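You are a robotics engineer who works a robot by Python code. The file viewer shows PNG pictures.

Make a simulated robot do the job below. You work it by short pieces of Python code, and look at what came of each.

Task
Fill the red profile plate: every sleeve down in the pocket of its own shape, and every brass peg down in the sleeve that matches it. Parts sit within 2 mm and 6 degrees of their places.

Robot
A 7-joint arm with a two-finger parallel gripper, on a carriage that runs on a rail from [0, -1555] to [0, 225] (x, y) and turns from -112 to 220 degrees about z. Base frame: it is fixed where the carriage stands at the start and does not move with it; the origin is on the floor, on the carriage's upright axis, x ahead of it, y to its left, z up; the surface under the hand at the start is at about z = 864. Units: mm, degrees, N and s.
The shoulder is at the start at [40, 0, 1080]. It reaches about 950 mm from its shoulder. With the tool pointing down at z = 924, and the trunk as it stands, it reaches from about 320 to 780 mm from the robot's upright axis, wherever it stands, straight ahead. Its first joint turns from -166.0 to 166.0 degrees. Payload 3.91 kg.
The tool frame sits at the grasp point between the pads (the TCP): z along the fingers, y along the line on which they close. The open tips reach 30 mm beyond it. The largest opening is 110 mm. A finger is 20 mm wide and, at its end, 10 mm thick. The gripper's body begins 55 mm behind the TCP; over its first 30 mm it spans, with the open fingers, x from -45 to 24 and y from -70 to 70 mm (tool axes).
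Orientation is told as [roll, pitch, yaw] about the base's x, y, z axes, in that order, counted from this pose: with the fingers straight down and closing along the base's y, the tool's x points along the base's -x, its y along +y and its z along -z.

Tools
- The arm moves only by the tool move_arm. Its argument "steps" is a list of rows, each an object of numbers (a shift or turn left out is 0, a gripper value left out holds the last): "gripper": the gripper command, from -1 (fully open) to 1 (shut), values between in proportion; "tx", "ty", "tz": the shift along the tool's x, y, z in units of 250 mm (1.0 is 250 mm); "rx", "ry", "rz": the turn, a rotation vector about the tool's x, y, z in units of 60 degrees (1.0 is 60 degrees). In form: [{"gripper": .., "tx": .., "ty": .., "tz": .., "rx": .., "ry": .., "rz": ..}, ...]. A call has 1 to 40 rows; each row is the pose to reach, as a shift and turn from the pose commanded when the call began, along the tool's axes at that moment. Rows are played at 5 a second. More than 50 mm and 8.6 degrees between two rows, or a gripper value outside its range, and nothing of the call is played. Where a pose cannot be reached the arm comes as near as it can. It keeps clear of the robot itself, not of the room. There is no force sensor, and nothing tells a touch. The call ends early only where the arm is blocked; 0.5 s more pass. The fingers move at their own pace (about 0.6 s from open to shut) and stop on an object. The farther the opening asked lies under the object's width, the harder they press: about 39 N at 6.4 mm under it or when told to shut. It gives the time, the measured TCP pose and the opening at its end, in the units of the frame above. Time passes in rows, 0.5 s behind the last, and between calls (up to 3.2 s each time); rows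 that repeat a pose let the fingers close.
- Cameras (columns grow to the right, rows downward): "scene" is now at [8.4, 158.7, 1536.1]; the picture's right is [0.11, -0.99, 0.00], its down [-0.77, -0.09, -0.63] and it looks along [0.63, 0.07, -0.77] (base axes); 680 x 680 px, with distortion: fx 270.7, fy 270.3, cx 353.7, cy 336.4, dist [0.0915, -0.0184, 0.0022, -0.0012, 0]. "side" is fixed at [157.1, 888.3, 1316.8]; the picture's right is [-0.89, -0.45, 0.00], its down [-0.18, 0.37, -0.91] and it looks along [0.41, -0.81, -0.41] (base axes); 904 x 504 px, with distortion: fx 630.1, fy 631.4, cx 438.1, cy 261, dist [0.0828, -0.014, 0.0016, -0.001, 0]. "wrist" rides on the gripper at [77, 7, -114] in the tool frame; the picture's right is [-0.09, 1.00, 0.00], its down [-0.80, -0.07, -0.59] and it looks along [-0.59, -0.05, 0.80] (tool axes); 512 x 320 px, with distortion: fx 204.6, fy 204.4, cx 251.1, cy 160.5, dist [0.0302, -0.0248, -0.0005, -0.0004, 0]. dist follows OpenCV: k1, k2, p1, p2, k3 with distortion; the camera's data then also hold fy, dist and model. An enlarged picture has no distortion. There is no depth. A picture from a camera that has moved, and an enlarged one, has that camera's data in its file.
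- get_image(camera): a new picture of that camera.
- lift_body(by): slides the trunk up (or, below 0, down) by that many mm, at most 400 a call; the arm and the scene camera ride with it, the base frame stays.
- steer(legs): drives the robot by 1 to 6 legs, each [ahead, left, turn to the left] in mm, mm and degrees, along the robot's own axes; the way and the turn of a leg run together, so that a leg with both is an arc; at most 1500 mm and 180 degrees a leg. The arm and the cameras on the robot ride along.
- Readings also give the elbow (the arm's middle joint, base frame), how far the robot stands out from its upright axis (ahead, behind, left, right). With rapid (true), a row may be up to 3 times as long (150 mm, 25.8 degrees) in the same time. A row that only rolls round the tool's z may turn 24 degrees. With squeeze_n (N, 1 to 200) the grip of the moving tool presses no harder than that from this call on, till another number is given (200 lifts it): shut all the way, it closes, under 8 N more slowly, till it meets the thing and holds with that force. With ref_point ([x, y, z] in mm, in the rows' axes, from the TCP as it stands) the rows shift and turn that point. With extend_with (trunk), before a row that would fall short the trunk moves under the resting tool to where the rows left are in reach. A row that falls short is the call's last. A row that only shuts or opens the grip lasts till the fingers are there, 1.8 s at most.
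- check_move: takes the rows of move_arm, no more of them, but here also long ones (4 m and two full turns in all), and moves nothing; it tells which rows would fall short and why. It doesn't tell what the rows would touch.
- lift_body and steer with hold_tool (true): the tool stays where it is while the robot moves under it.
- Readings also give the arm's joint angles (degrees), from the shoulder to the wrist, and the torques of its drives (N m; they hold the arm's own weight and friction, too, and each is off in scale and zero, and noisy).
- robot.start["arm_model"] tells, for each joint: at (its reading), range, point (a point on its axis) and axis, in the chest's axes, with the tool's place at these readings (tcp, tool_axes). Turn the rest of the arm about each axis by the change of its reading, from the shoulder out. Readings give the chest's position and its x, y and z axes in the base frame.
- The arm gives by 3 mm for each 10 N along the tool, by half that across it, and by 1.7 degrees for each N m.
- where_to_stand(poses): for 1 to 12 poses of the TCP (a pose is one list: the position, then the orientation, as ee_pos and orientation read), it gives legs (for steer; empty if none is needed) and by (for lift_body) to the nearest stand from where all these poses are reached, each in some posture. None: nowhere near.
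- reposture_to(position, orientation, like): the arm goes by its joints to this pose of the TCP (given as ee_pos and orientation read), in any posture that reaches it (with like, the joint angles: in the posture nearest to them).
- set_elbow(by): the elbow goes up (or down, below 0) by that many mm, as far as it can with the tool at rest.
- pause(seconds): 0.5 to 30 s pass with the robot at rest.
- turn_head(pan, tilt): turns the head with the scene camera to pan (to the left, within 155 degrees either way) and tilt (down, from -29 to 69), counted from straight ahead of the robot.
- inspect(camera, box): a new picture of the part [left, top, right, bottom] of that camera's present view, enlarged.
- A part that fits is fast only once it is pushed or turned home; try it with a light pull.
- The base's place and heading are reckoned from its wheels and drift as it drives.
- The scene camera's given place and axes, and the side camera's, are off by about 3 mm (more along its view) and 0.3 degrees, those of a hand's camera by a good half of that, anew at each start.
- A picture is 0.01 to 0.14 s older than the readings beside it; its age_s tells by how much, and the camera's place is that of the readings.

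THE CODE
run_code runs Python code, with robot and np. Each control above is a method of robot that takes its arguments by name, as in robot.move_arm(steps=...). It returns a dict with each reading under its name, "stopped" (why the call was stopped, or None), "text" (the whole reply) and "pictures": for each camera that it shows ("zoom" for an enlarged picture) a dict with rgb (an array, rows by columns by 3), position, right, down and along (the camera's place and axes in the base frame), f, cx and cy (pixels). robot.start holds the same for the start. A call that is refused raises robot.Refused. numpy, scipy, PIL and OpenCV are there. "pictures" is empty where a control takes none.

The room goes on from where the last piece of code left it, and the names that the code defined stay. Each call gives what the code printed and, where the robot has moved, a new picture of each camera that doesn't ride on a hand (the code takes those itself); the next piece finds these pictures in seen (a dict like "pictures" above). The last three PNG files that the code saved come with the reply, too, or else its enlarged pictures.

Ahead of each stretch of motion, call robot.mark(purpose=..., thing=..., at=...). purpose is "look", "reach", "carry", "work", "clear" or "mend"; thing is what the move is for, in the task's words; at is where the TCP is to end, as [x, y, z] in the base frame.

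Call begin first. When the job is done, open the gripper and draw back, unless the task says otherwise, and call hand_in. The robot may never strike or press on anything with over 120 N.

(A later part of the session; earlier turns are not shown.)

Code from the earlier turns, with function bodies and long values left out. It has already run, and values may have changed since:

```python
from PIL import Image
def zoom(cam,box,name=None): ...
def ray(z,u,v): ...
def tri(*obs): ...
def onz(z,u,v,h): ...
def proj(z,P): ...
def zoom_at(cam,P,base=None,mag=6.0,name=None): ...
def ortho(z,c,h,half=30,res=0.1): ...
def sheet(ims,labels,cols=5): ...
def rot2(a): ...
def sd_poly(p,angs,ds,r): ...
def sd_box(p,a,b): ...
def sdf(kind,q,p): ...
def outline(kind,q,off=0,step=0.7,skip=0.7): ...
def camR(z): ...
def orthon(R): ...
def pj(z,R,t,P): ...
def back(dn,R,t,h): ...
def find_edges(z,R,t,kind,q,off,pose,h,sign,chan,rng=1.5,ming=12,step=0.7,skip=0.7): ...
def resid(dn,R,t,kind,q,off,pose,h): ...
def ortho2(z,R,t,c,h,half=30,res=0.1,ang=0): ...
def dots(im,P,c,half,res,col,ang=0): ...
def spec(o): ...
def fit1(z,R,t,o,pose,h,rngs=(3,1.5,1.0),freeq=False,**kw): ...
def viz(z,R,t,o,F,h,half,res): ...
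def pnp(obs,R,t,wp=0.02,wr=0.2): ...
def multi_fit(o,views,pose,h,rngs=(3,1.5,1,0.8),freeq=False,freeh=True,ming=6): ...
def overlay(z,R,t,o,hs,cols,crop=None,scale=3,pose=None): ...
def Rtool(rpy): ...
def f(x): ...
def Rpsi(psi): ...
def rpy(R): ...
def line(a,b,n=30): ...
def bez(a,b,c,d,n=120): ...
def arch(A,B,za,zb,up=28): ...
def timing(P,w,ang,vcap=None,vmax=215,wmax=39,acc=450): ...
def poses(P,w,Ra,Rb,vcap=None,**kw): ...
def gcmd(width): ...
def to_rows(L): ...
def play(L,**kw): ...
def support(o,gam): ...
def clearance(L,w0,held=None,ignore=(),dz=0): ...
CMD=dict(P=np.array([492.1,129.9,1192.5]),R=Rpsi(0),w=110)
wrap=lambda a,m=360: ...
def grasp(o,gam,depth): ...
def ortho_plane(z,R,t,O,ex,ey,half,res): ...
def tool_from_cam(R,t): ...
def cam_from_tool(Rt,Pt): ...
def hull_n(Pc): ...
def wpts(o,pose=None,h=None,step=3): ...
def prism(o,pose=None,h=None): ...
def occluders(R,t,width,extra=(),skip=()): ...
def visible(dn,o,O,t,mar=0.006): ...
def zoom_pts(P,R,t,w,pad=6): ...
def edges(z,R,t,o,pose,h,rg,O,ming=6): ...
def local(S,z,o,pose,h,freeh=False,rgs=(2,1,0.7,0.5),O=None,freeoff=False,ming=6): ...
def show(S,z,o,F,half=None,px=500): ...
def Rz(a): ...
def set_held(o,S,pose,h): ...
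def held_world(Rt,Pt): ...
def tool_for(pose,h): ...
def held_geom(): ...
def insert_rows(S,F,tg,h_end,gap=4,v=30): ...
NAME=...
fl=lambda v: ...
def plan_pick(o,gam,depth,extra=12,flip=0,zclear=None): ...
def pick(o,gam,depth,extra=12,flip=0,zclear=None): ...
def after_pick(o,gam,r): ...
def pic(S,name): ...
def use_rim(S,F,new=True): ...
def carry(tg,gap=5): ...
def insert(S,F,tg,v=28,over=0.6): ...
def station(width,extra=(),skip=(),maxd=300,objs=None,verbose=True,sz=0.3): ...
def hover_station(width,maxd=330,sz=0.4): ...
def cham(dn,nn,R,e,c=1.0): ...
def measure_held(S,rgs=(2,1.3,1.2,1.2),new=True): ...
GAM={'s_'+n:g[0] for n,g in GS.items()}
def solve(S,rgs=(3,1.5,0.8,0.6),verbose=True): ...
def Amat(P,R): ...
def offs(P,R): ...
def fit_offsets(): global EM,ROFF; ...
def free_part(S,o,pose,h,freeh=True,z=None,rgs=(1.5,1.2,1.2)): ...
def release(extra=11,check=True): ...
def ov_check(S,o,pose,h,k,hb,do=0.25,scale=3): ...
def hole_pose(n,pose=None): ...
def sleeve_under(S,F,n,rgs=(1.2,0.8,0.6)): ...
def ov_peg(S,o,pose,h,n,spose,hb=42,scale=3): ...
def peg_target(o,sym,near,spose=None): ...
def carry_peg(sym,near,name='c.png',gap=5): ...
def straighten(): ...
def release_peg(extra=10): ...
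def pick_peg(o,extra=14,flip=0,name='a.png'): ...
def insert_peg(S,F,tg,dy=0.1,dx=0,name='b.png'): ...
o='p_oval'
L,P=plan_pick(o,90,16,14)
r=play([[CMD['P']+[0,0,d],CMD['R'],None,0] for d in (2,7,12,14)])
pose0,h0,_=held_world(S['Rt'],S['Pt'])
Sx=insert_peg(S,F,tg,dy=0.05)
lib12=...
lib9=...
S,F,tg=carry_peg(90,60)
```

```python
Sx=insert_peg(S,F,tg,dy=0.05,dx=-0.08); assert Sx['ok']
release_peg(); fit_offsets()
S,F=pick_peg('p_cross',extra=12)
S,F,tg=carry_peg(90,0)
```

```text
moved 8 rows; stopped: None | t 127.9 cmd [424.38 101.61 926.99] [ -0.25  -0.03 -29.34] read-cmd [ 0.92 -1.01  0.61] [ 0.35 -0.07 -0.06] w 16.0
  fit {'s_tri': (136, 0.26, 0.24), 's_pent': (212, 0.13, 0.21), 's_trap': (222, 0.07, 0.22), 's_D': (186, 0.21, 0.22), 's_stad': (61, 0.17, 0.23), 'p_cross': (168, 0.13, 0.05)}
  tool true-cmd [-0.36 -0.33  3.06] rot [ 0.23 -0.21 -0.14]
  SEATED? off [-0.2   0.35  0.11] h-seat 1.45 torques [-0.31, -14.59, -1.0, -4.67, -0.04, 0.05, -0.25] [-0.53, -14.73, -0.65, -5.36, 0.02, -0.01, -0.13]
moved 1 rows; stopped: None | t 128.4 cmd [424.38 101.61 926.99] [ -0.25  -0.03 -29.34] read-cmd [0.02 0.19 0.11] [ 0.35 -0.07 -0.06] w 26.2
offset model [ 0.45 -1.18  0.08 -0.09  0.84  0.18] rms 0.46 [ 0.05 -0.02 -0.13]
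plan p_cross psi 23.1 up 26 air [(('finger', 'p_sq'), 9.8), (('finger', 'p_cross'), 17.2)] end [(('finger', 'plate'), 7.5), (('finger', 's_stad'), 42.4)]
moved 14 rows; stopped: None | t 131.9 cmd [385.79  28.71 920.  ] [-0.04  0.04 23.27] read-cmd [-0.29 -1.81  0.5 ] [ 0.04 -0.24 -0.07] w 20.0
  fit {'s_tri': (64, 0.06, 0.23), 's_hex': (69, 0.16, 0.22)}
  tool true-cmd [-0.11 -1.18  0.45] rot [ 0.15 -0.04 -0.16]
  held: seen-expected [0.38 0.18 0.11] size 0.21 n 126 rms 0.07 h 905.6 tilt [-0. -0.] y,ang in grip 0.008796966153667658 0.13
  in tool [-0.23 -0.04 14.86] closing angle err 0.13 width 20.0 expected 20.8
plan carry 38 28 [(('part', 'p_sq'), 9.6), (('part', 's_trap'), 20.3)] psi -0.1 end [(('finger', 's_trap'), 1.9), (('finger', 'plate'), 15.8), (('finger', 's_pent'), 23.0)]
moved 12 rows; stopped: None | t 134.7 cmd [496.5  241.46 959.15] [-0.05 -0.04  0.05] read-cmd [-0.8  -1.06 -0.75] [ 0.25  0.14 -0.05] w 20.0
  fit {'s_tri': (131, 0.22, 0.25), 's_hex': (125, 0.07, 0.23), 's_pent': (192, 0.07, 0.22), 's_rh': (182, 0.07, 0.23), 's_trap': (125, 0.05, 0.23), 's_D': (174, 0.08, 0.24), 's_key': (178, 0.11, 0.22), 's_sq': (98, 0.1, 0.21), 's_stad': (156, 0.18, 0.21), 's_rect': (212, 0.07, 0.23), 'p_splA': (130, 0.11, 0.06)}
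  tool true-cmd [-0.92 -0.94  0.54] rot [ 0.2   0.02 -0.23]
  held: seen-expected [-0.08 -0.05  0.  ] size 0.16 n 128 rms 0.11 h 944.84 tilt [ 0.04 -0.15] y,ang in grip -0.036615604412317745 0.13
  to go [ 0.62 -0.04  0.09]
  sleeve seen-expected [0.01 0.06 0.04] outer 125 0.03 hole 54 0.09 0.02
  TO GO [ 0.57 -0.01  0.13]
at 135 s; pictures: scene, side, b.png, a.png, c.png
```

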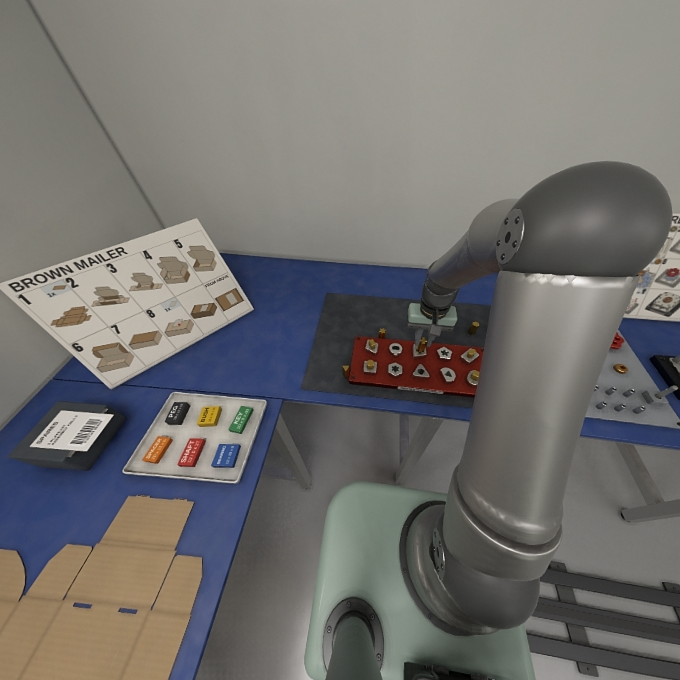

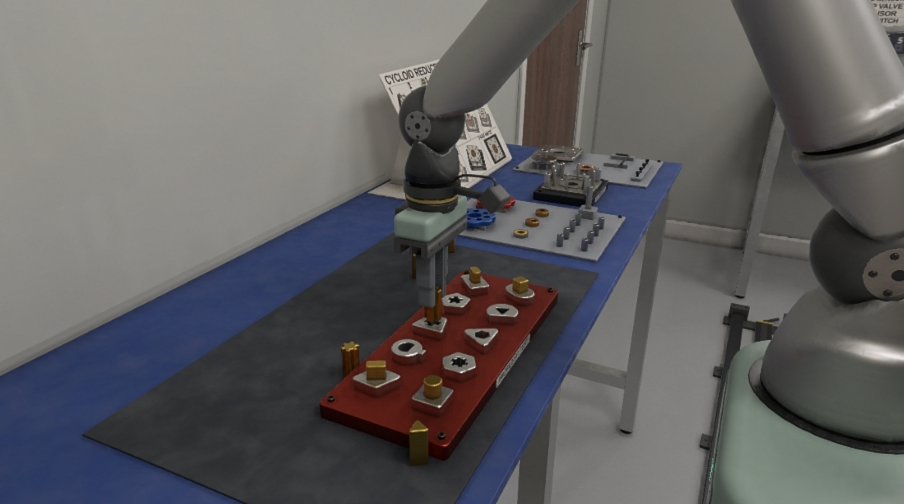

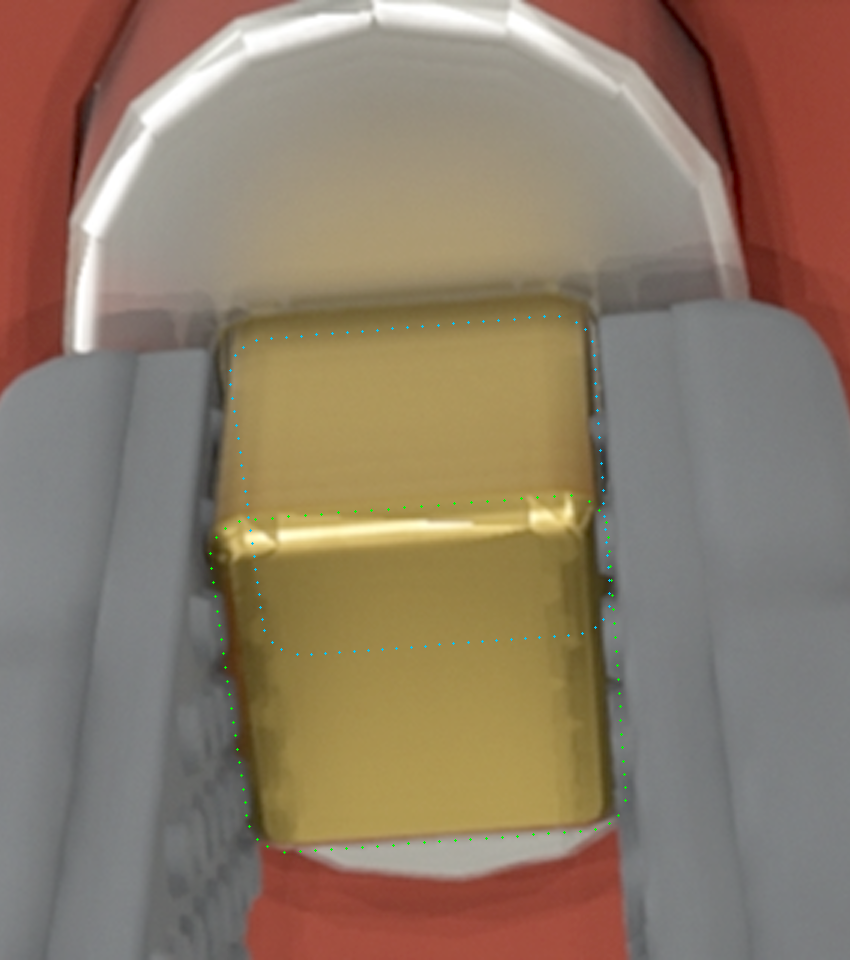

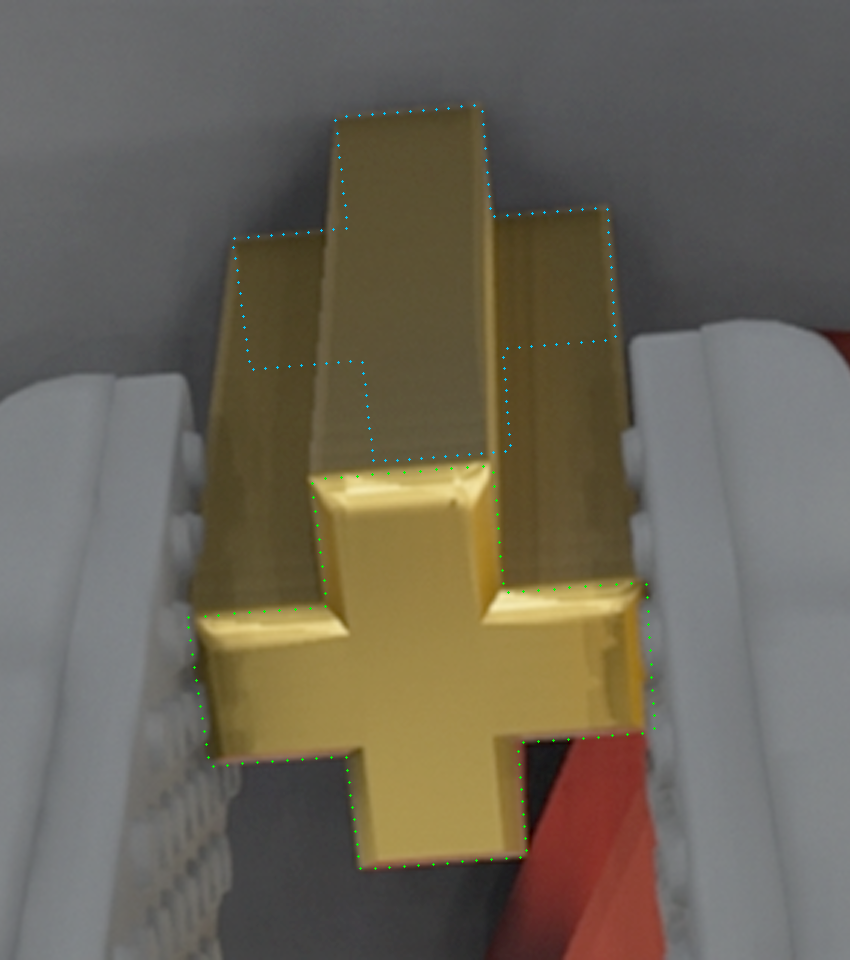

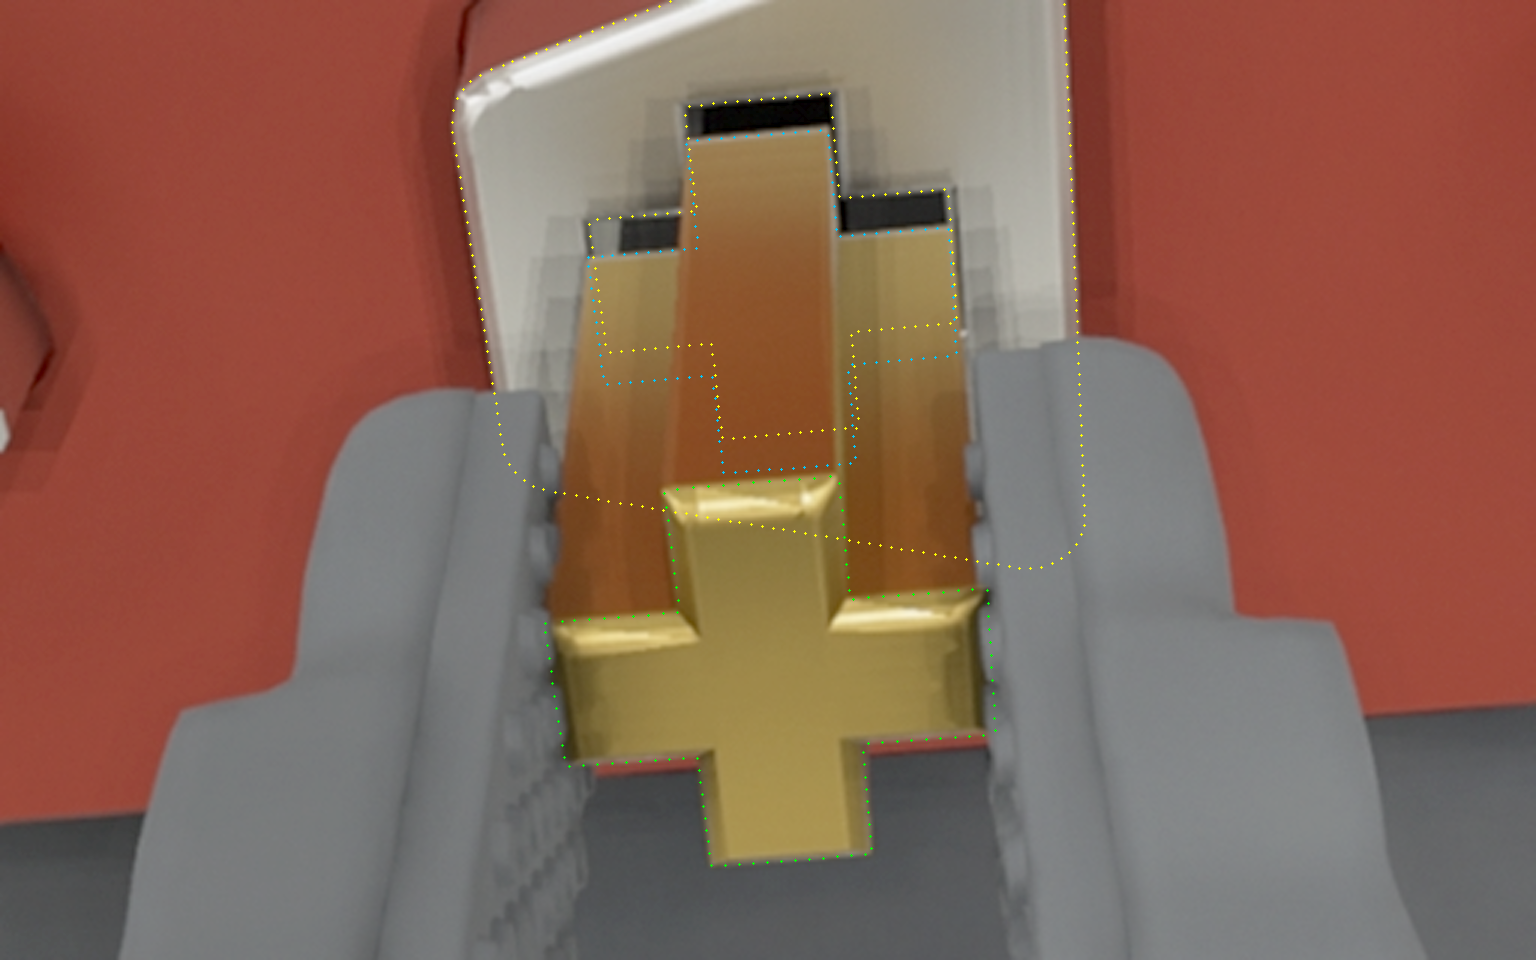

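```python
Sx=insert_peg(S,F,tg,dy=0.05,dx=-0.05); assert Sx['ok']
release_peg(); fit_offsets()
S,F=pick_peg('p_splA',extra=12)
S,F,tg=carry_peg(60,0)
```

```text
moved 8 rows; stopped: None | t 136.6 cmd [497.12 241.54 927.52] [-0.2  -0.07  0.18] read-cmd [ 0.78 -1.84  1.48] [-0.1  -0.03 -0.08] w 20.0
  fit {'s_tri': (131, 0.15, 0.26), 's_hex': (117, 0.03, 0.22), 's_pent': (213, 0.06, 0.22), 's_rh': (171, 0.09, 0.22), 's_D': (168, 0.12, 0.23), 's_key': (190, 0.1, 0.22), 's_sq': (103, 0.17, 0.2), 's_stad': (158, 0.11, 0.23), 's_rect': (184, 0.12, 0.24), 'p_splA': (49, 0.19, 0.06)}
  tool true-cmd [-0.28 -0.89  1.27] rot [-0.04 -0.04 -0.29]
  SEATED? off [ 0.73  0.05 -0.07] h-seat 0.14 torques [0.57, -15.64, 0.48, -5.16, 0.09, -0.1, -0.24] [0.27, -16.71, 1.14, -6.71, 0.06, 0.06, -0.24]
moved 1 rows; stopped: None | t 137.2 cmd [497.12 241.54 927.52] [-0.2  -0.07  0.18] read-cmd [ 0.48 -0.44 -0.52] [-0.1  -0.03 -0.08] w 30.3
offset model [ 0.34 -1.12  0.11 -0.13  0.81  0.15] rms 0.44 [ 0.05 -0.02 -0.14]
plan p_splA psi -11.0 up 26 air [(('finger', 'p_cross'), 7.7), (('finger', 'p_splA'), 16.3)] end [(('finger', 'plate'), 7.6), (('finger', 's_key'), 25.6)]
moved 11 rows; stopped: None | t 140.0 cmd [552.1  353.15 920.  ] [ -0.06   0.01 -10.82] read-cmd [ 0.1  -0.95 -1.1 ] [ 0.16 -0.11  0.12] w 19.3
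  fit {'s_pent': (86, 0.05, 0.22), 's_rh': (208, 0.11, 0.23), 's_trap': (119, 0.12, 0.22), 's_key': (200, 0.08, 0.22), 'p_hex': (89, 0.13, 0.05)}
  tool true-cmd [-0.76 -0.16  0.21] rot [ 0.1  -0.11 -0.13]
  held: seen-expected [-0.37  0.72  0.12] size 0.24 n 83 rms 0.09 h 905.6 tilt [-0.  0.] y,ang in grip 0.020707455800441213 0.12
  in tool [ 0.16  0.   14.61] closing angle err 0.12 width 19.3 expected 19.9
plan carry 22 24 [(('part', 'plate'), 17.7), (('part', 's_hex'), 19.7)] psi -0.1 end [(('finger', 's_hex'), 1.7), (('finger', 'plate'), 15.6), (('finger', 's_tri'), 22.7)]
moved 9 rows; stopped: None | t 142.2 cmd [425.03 311.46 958.91] [-0.05 -0.07  0.02] read-cmd [-1.33 -1.06 -1.01] [ 0.25 -0.03 -0.22] w 19.3
  fit {'s_tri': (217, 0.37, 0.23), 's_hex': (116, 0.1, 0.19), 's_pent': (140, 0.15, 0.23), 's_rh': (173, 0.05, 0.22), 's_trap': (83, 0.22, 0.21), 's_D': (197, 0.23, 0.22), 's_key': (98, 0.09, 0.23), 's_sq': (168, 0.04, 0.21), 's_stad': (142, 0.14, 0.22), 's_rect': (149, 0.08, 0.23), 'p_tri': (135, 0.08, 0.06)}
  tool true-cmd [-1.32 -0.92  0.31] rot [ 0.24 -0.03 -0.4 ]
  held: seen-expected [-0.01  0.01  0.  ] size 0.23 n 110 rms 0.14 h 944.61 tilt [-0.02 -0.19] y,ang in grip 0.03221378921005648 0.12
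  to go [ 0.86 -0.2   0.26]
  sleeve seen-expected [ 0.02  0.07 -0.14] outer 116 0.04 hole 40 0.15 0.07
  TO GO [ 0.88 -0.11  0.12]
at 142 s; pictures: scene, side, b.png, a.png, c.png
```

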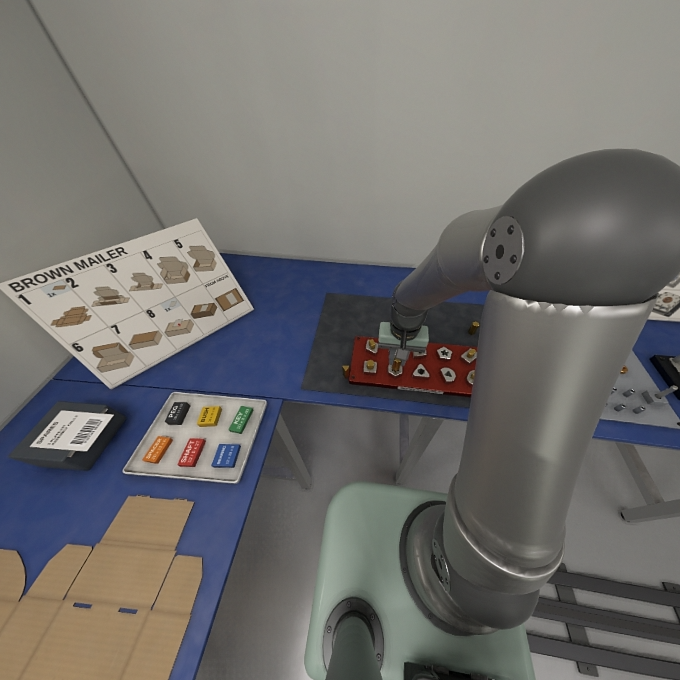

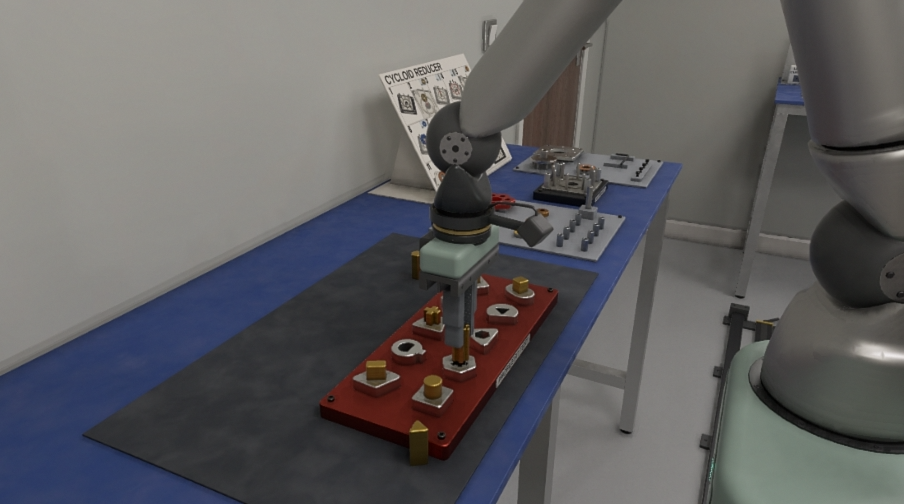

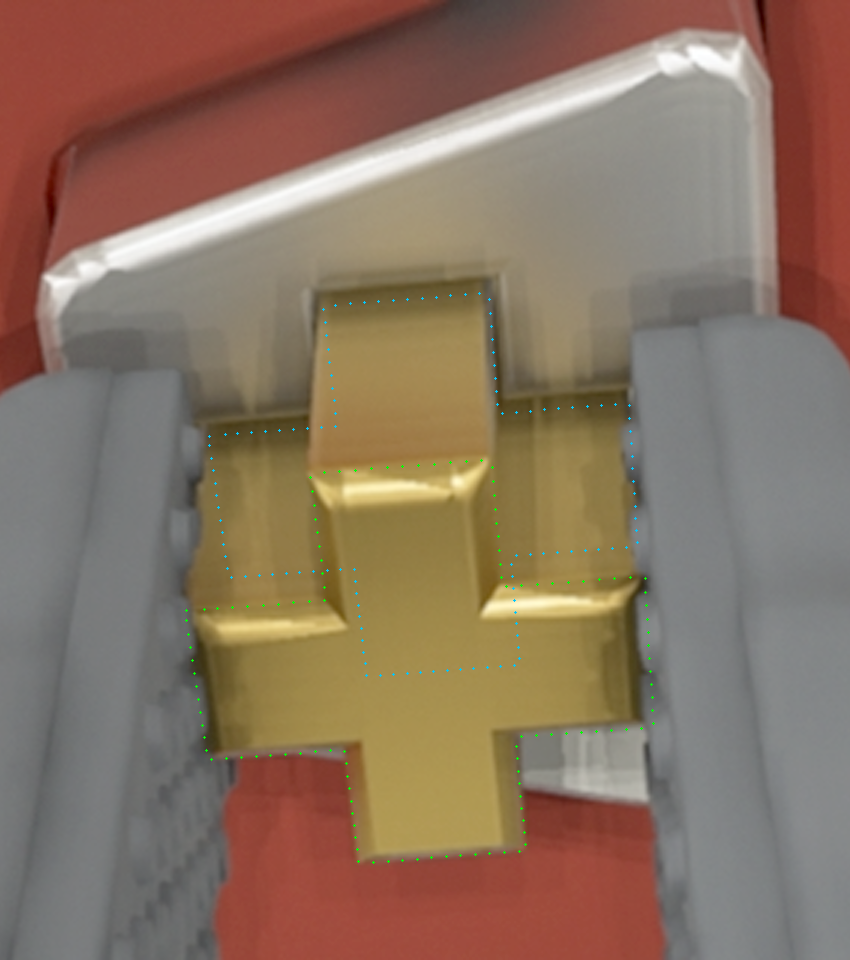

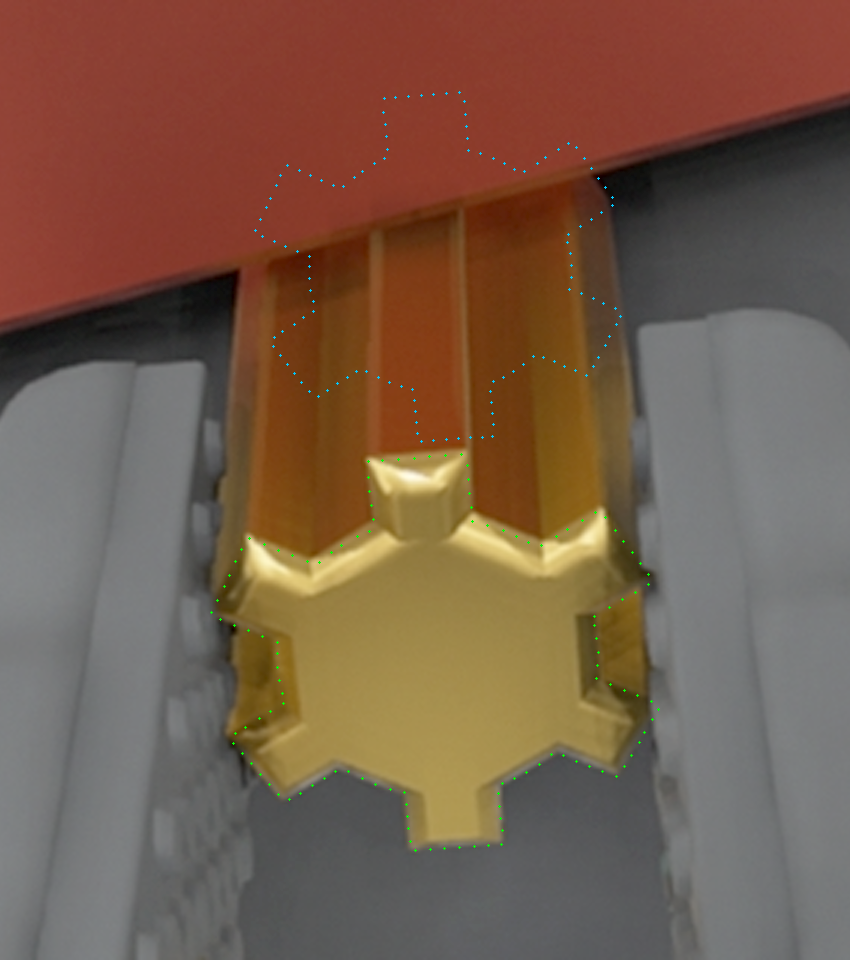

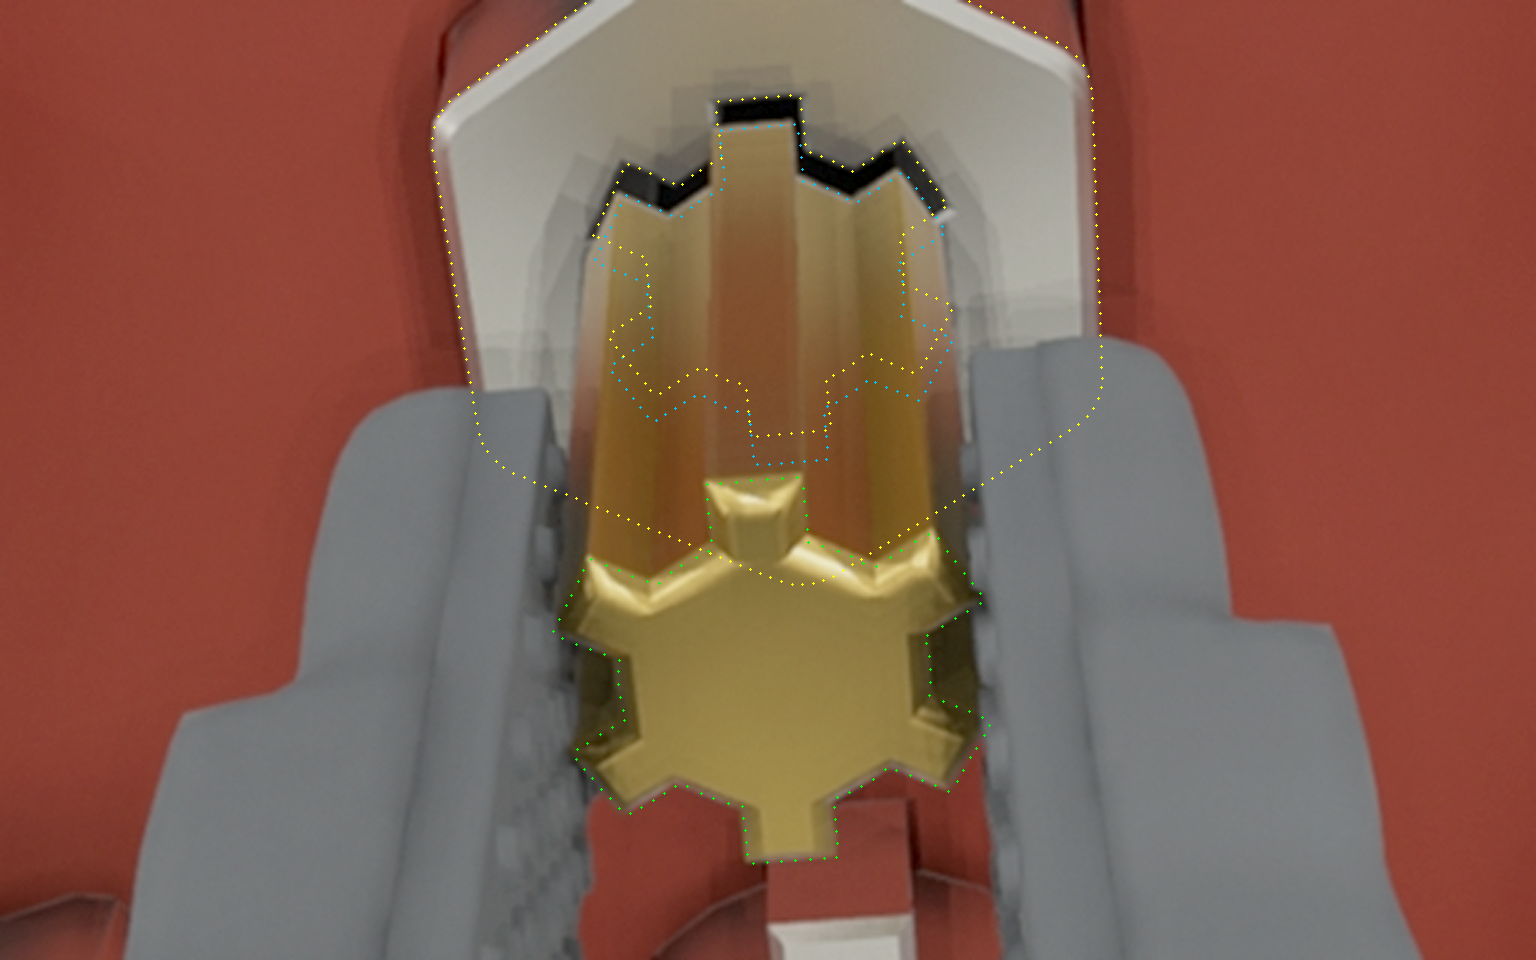

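```python
Sx=insert_peg(S,F,tg,dy=0.08,dx=0.1); assert Sx['ok']
release_peg(); fit_offsets()
S,F=pick_peg('p_tri',extra=12)
S,F,tg=carry_peg(120,50)
```

```text
moved 8 rows; stopped: None | t 143.9 cmd [425.81 311.47 927.5 ] [-0.24 -0.05  0.13] read-cmd [-0.81 -1.17 -0.  ] [ 0.04 -0.05  0.17] w 19.3
  fit {'s_tri': (218, 0.23, 0.23), 's_D': (163, 0.07, 0.22), 's_sq': (168, 0.09, 0.23), 's_stad': (72, 0.11, 0.22), 's_rect': (110, 0.17, 0.23), 'p_tri': (133, 0.07, 0.06)}
  tool true-cmd [-0.92 -0.89  1.26] rot [-0.02 -0.   -0.06]
  SEATED? off [0.3  0.04 0.34] h-seat 0.35 torques [0.51, -13.73, 0.64, -4.2, 0.17, -0.07, -0.22] [-0.45, -14.71, 0.0, -5.92, 0.07, 0.13, -0.18]
moved 1 rows; stopped: None | t 144.5 cmd [425.81 311.47 927.5 ] [-0.24 -0.05  0.13] read-cmd [-0.01 -0.87  0.1 ] [ 0.04 -0.05  0.17] w 29.5
offset model [ 0.26 -0.97  0.22  0.03  0.94  0.12] rms 0.46 [ 0.06 -0.02 -0.15]
plan p_tri psi -24.4 up 26 air [(('finger', 'p_splA'), 8.0), (('finger', 'p_tri'), 17.5)] end [(('finger', 'plate'), 7.6), (('finger', 's_sq'), 24.7)]
moved 11 rows; stopped: None | t 147.4 cmd [408.06 449.09 920.  ] [ -0.06  -0.   -24.23] read-cmd [ 1.24 -0.89 -1.2 ] [0.06 0.   0.13] w 15.9
  fit {'s_D': (122, 0.05, 0.22), 's_sq': (94, 0.22, 0.24)}
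  tool true-cmd [ 0.24 -0.76  0.49] rot [ 0.08 -0.05 -0.04]
  held: seen-expected [0.19 0.1  0.21] size 0.26 n 70 rms 0.01 h 905.6 tilt [-0.  0.] y,ang in grip 0.002410284120930084 0.1
  in tool [ 0.9  -2.15 14.88] closing angle err 0.1 width 15.9 expected 16.6
plan carry 46 30 [(('part', 'p_rnd'), 11.1), (('part', 'p_splA'), 15.9)] psi 19.9 end [(('finger', 's_D'), 2.0), (('finger', 'plate'), 15.9), (('finger', 's_tri'), 24.5)]
moved 13 rows; stopped: None | t 150.4 cmd [425.74 171.94 959.19] [-0.05  0.02 20.03] read-cmd [ 0.76 -0.54 -0.59] [-0.15  0.28 -0.13] w 15.9
  fit {'s_tri': (218, 0.19, 0.23), 's_hex': (164, 0.17, 0.23), 's_pent': (58, 0.1, 0.24), 's_D': (121, 0.05, 0.22), 's_sq': (167, 0.1, 0.22), 's_stad': (157, 0.14, 0.22), 's_rect': (188, 0.19, 0.25)}
  tool true-cmd [-0.07 -1.31  0.43] rot [ 0.09 -0.04 -0.2 ]
  held: seen-expected [0.02 0.   0.  ] size 0.27 n 75 rms 0.01 h 944.73 tilt [-0.02 -0.03] y,ang in grip -0.0032219094185870975 0.1
  to go [-0.55  0.04  0.05]
  sleeve seen-expected [-0.05  0.13  0.12] outer 121 0.08 hole 60 0.04 0.01
  TO GO [-0.58  0.17  0.17]
at 150 s; pictures: scene, side, b.png, a.png, c.png
```

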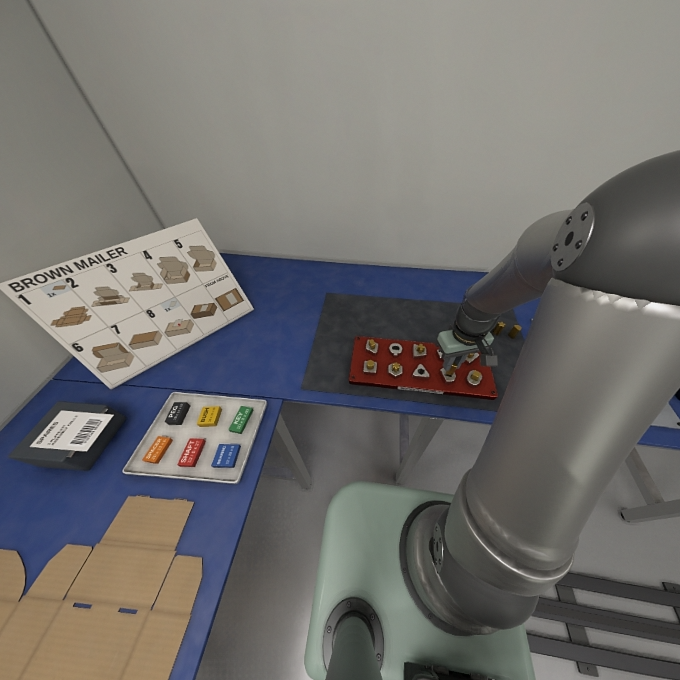

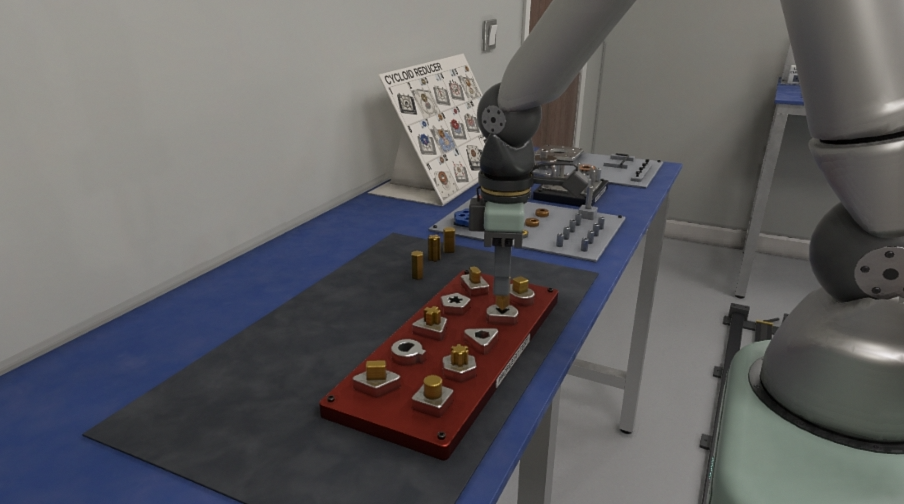

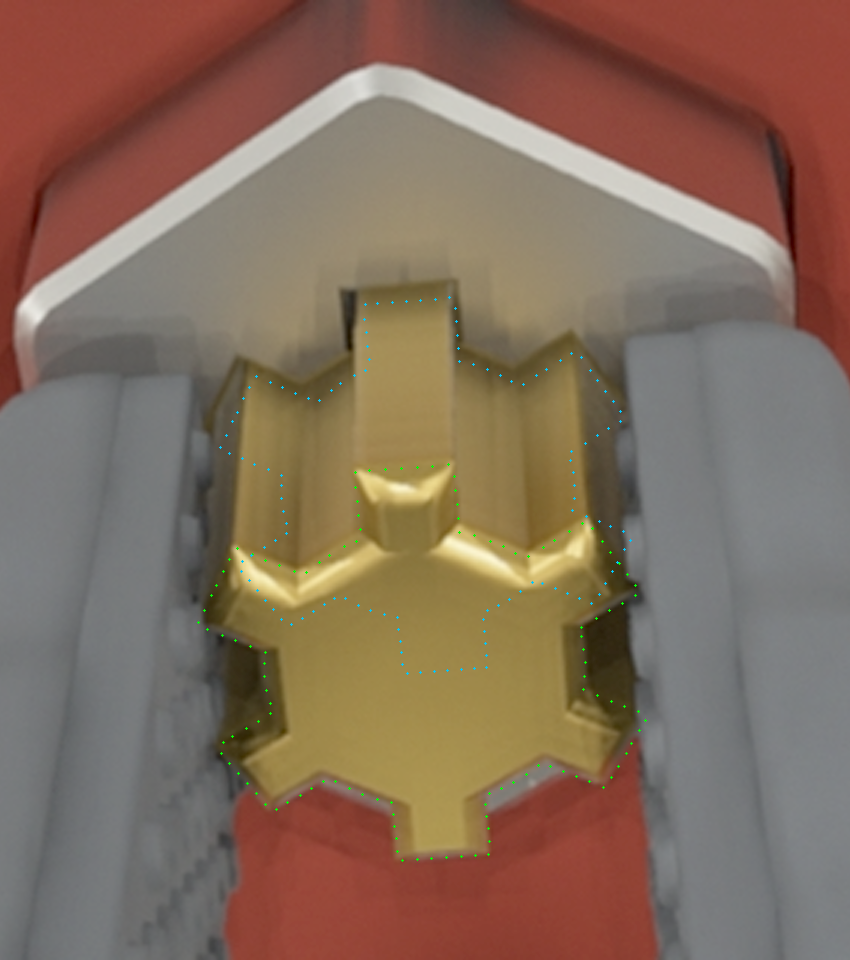

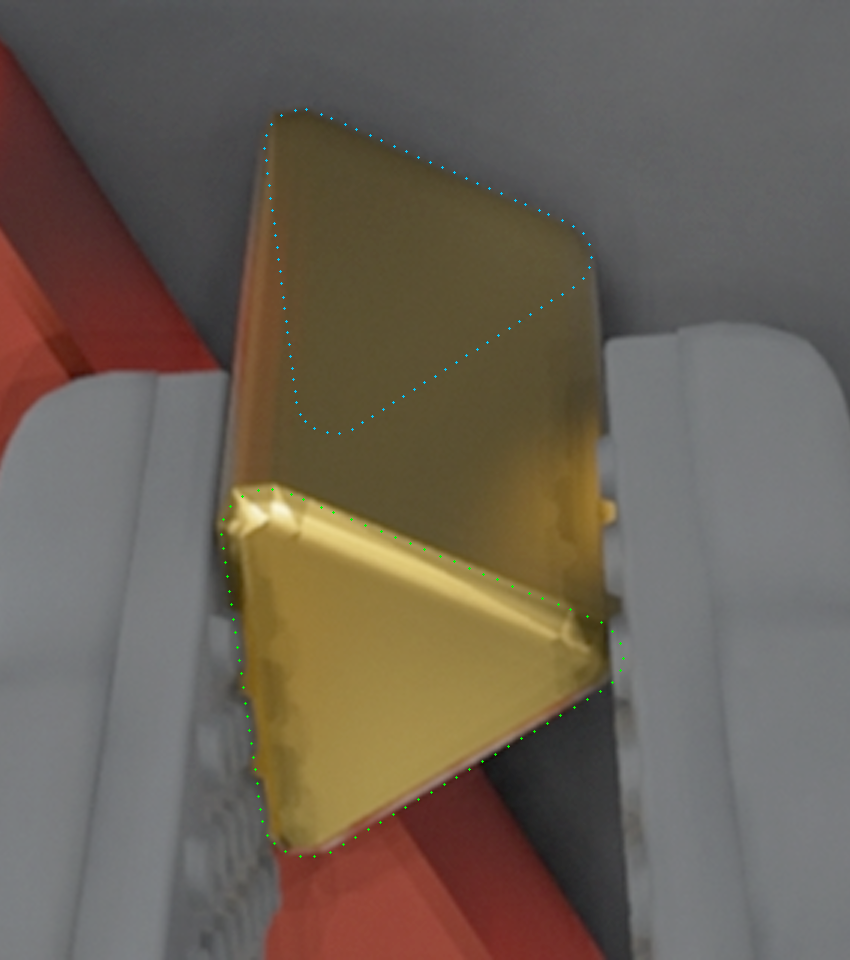

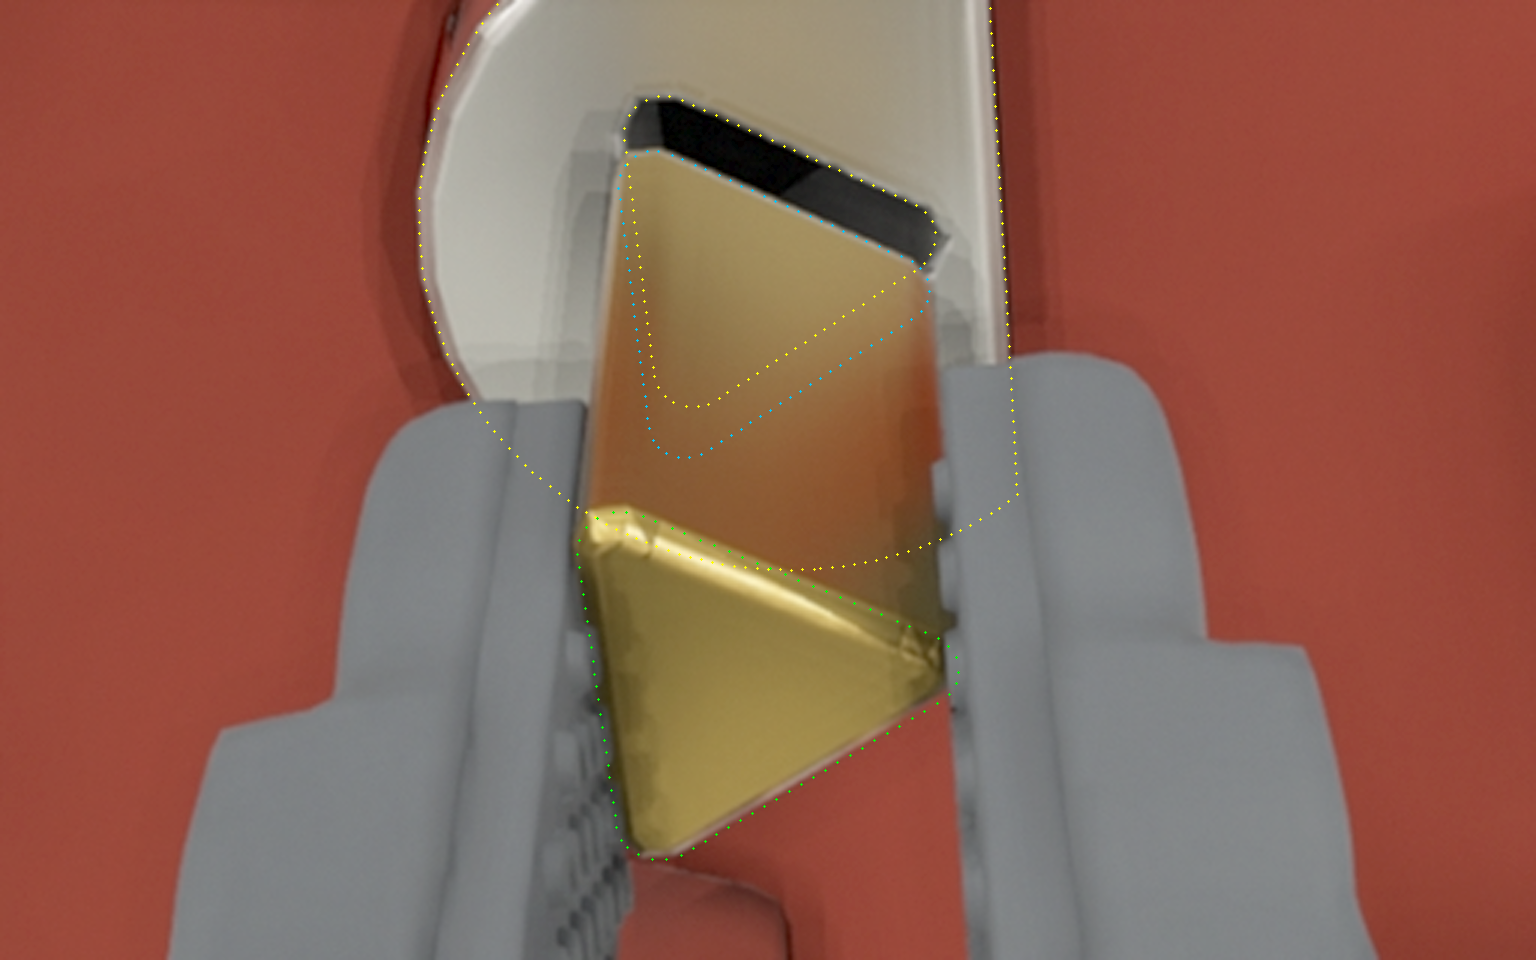

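```python
Sx=insert_peg(S,F,tg,dy=0.0,dx=0.0); assert Sx['ok']
release_peg(); fit_offsets()
for o,g in (('p_D',0),('p_splB',108),('p_splB',144),('p_splB',72),('p_hex',60),('p_hex',0)): plan_pick(o,g,16,12)
```

```text
moved 8 rows; stopped: None | t 152.2 cmd [425.16 172.12 927.65] [-0.07  0.05 20.2 ] read-cmd [ 0.34 -0.02 -0.05] [-0.13  0.25 -0.3 ] w 15.9
  fit {'s_tri': (181, 0.3, 0.22), 's_hex': (123, 0.05, 0.22), 's_D': (79, 0.15, 0.23), 's_sq': (166, 0.21, 0.21), 's_stad': (150, 0.1, 0.23), 's_rect': (161, 0.07, 0.22)}
  tool true-cmd [-0.34 -1.23  1.18] rot [ 0.09  0.01 -0.35]
  SEATED? off [-0.3   0.08 -0.15] h-seat 0.15 torques [-0.74, -12.87, 0.0, -4.38, -0.12, 0.1, -0.19] [-0.63, -13.01, 0.38, -4.82, -0.07, 0.03, -0.17]
moved 1 rows; stopped: None | t 152.8 cmd [425.16 172.12 927.65] [-0.07  0.05 20.2 ] read-cmd [-0.46  0.48 -0.25] [-0.13  0.15 -0.2 ] w 25.8
offset model [ 0.4  -1.07  0.08 -0.09  0.84  0.18] rms 0.43 [ 0.06 -0.02 -0.14]
plan p_D psi 32.4 up 26 air [(('finger', 'p_tri'), 13.6), (('finger', 'p_D'), 14.8)] end [(('finger', 'p_splB'), 9.8), (('finger', 'plate'), 69.8)]
plan p_splB psi 1.0 up 26 air [(('finger', 'p_tri'), 14.6), (('finger', 'p_splB'), 15.7)] end [(('finger', 'p_D'), 6.6), (('finger', 'p_hex'), 37.4)]
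plan p_splB psi 37.0 up 26 air [(('finger', 'p_tri'), 14.5), (('finger', 'p_splB'), 15.7)] end [(('finger', 'p_D'), 13.1), (('finger', 'p_hex'), 36.6)]
plan p_splB psi -35.0 up 26 air [(('finger', 'p_tri'), 13.9), (('finger', 'p_splB'), 15.8)] end [(('finger', 'p_D'), 7.0), (('finger', 'p_hex'), 37.6)]
plan p_hex psi 59.3 up 26 air [(('finger', 'p_tri'), 15.3), (('finger', 'p_hex'), 15.8)] end [(('finger', 'p_splB'), 35.6), (('finger', 'plate'), 45.6)]
plan p_hex psi -0.7 up 26 air [(('finger', 'p_tri'), 15.3), (('finger', 'p_hex'), 15.9)] end [(('finger', 'p_splB'), 29.1), (('finger', 'plate'), 62.5)]
at 153 s; pictures: scene, side, b.png
```

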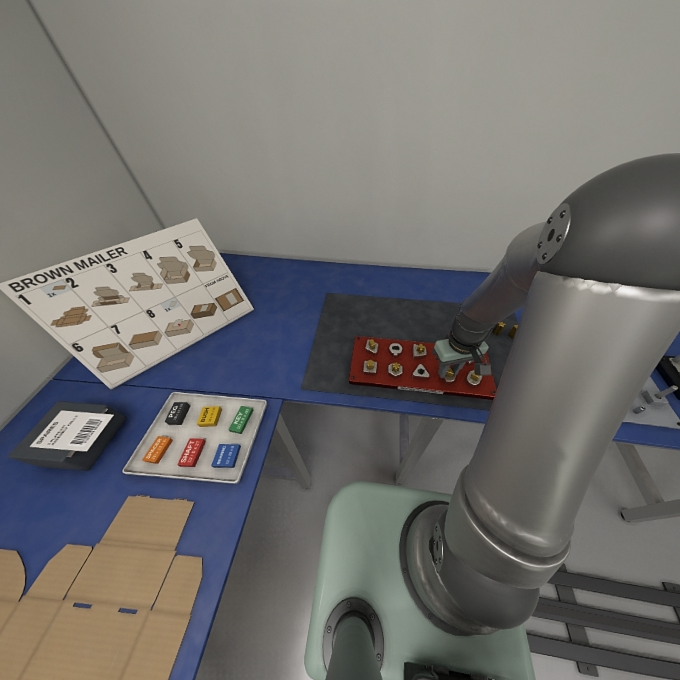

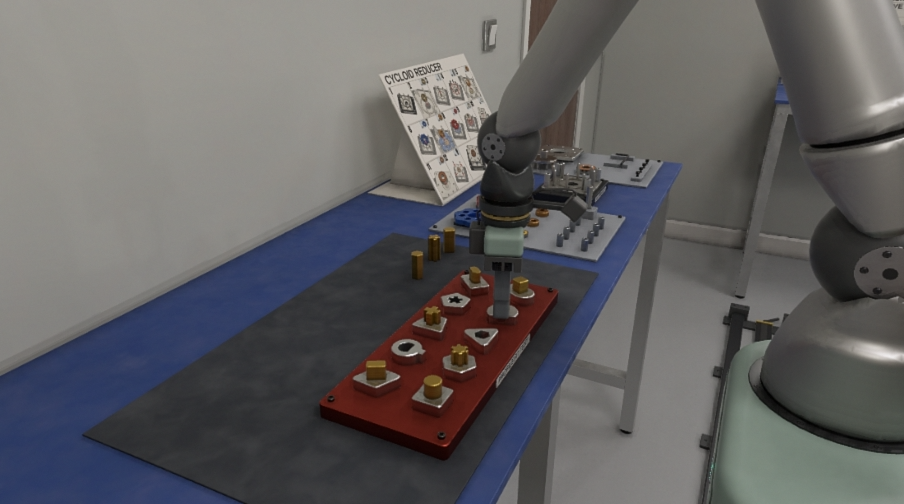

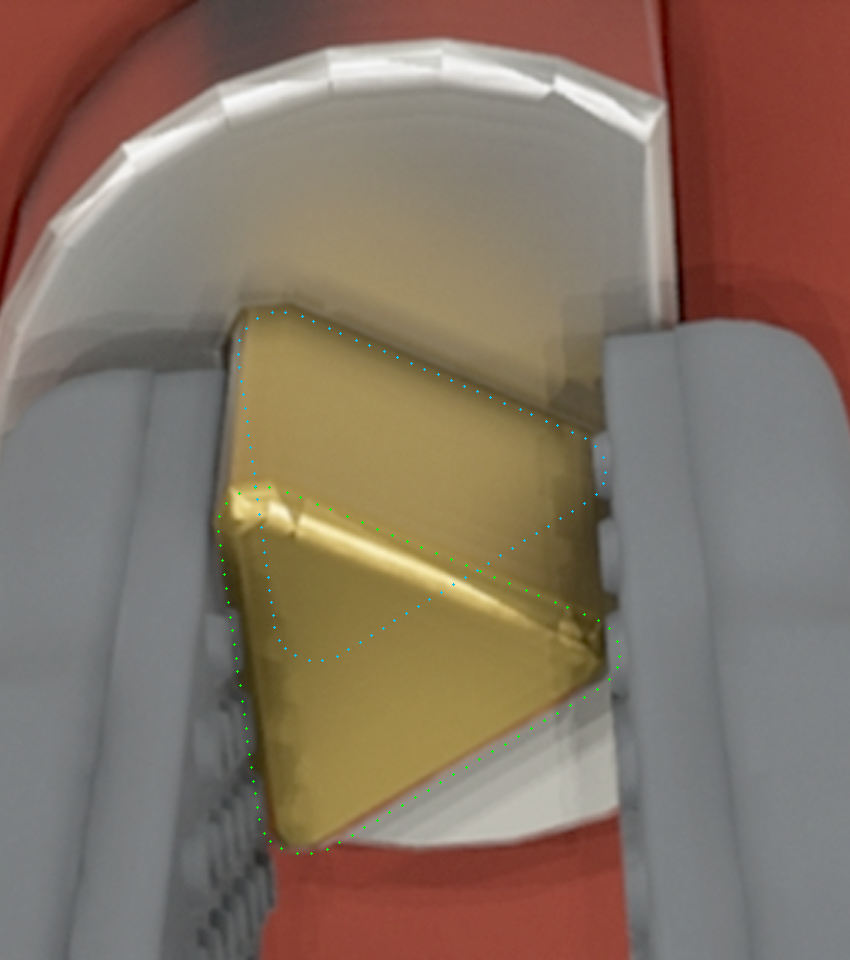

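```python
GAM['p_splB']=144
S,F=pick_peg('p_splB',extra=12)
S,F,tg=carry_peg(72,0)
```

```text
plan p_splB psi 37.0 up 26 air [(('finger', 'p_tri'), 14.5), (('finger', 'p_splB'), 15.7)] end [(('finger', 'p_D'), 13.1), (('finger', 'p_hex'), 36.6)]
moved 14 rows; stopped: None | t 156.3 cmd [620.63  -4.4  920.  ] [-0.04  0.06 37.17] read-cmd [-0.83 -1.    1.3 ] [ 0.14  0.24 -0.07] w 19.8
  fit {'s_rect': (93, 0.05, 0.21), 'p_hex': (81, 0.09, 0.06), 'p_D': (122, 0.21, 0.05)}
  tool true-cmd [-0.73 -1.38  0.49] rot [ 0.13 -0.01 -0.12]
  held: seen-expected [0.1  0.18 0.13] size 0.13 n 96 rms 0.14 h 905.6 tilt [-0. -0.] y,ang in grip -0.025344966111598463 0.11
  in tool [-0.55 -0.35 14.89] closing angle err 0.11 width 19.8 expected 20.5
plan carry 22 24 [(('part', 's_pent'), 18.7), (('part', 'p_hex'), 19.1)] psi 53.9 end [(('finger', 's_pent'), 2.0), (('finger', 'plate'), 15.9), (('finger', 's_D'), 24.1)]
moved 11 rows; stopped: None | t 158.9 cmd [495.95 171.87 959.19] [-0.02  0.04 54.06] read-cmd [ 0.15 -1.77  0.11] [ 0.02  0.16 -0.26] w 19.8
  fit {'s_tri': (158, 0.2, 0.24), 's_hex': (149, 0.1, 0.23), 's_pent': (118, 0.05, 0.22), 's_trap': (85, 0.23, 0.21), 's_D': (180, 0.1, 0.22), 's_rect': (242, 0.07, 0.23), 'p_hex': (133, 0.04, 0.05)}
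  tool true-cmd [-0.53 -1.74 -0.01] rot [ 0.11  0.14 -0.3 ]
  held: seen-expected [-0.13 -0.14  0.  ] size 0.11 n 103 rms 0.1 h 944.29 tilt [ 0.16 -0.05] y,ang in grip -0.010139675483838491 0.11
  to go [0.48 0.26 0.15]
  sleeve seen-expected [-0.14 -0.11 -0.2 ] outer 119 0.06 hole 45 0.11 0.06
  TO GO [ 0.25  0.05 -0.05]
at 159 s; pictures: scene, side, a.png, c.png
```

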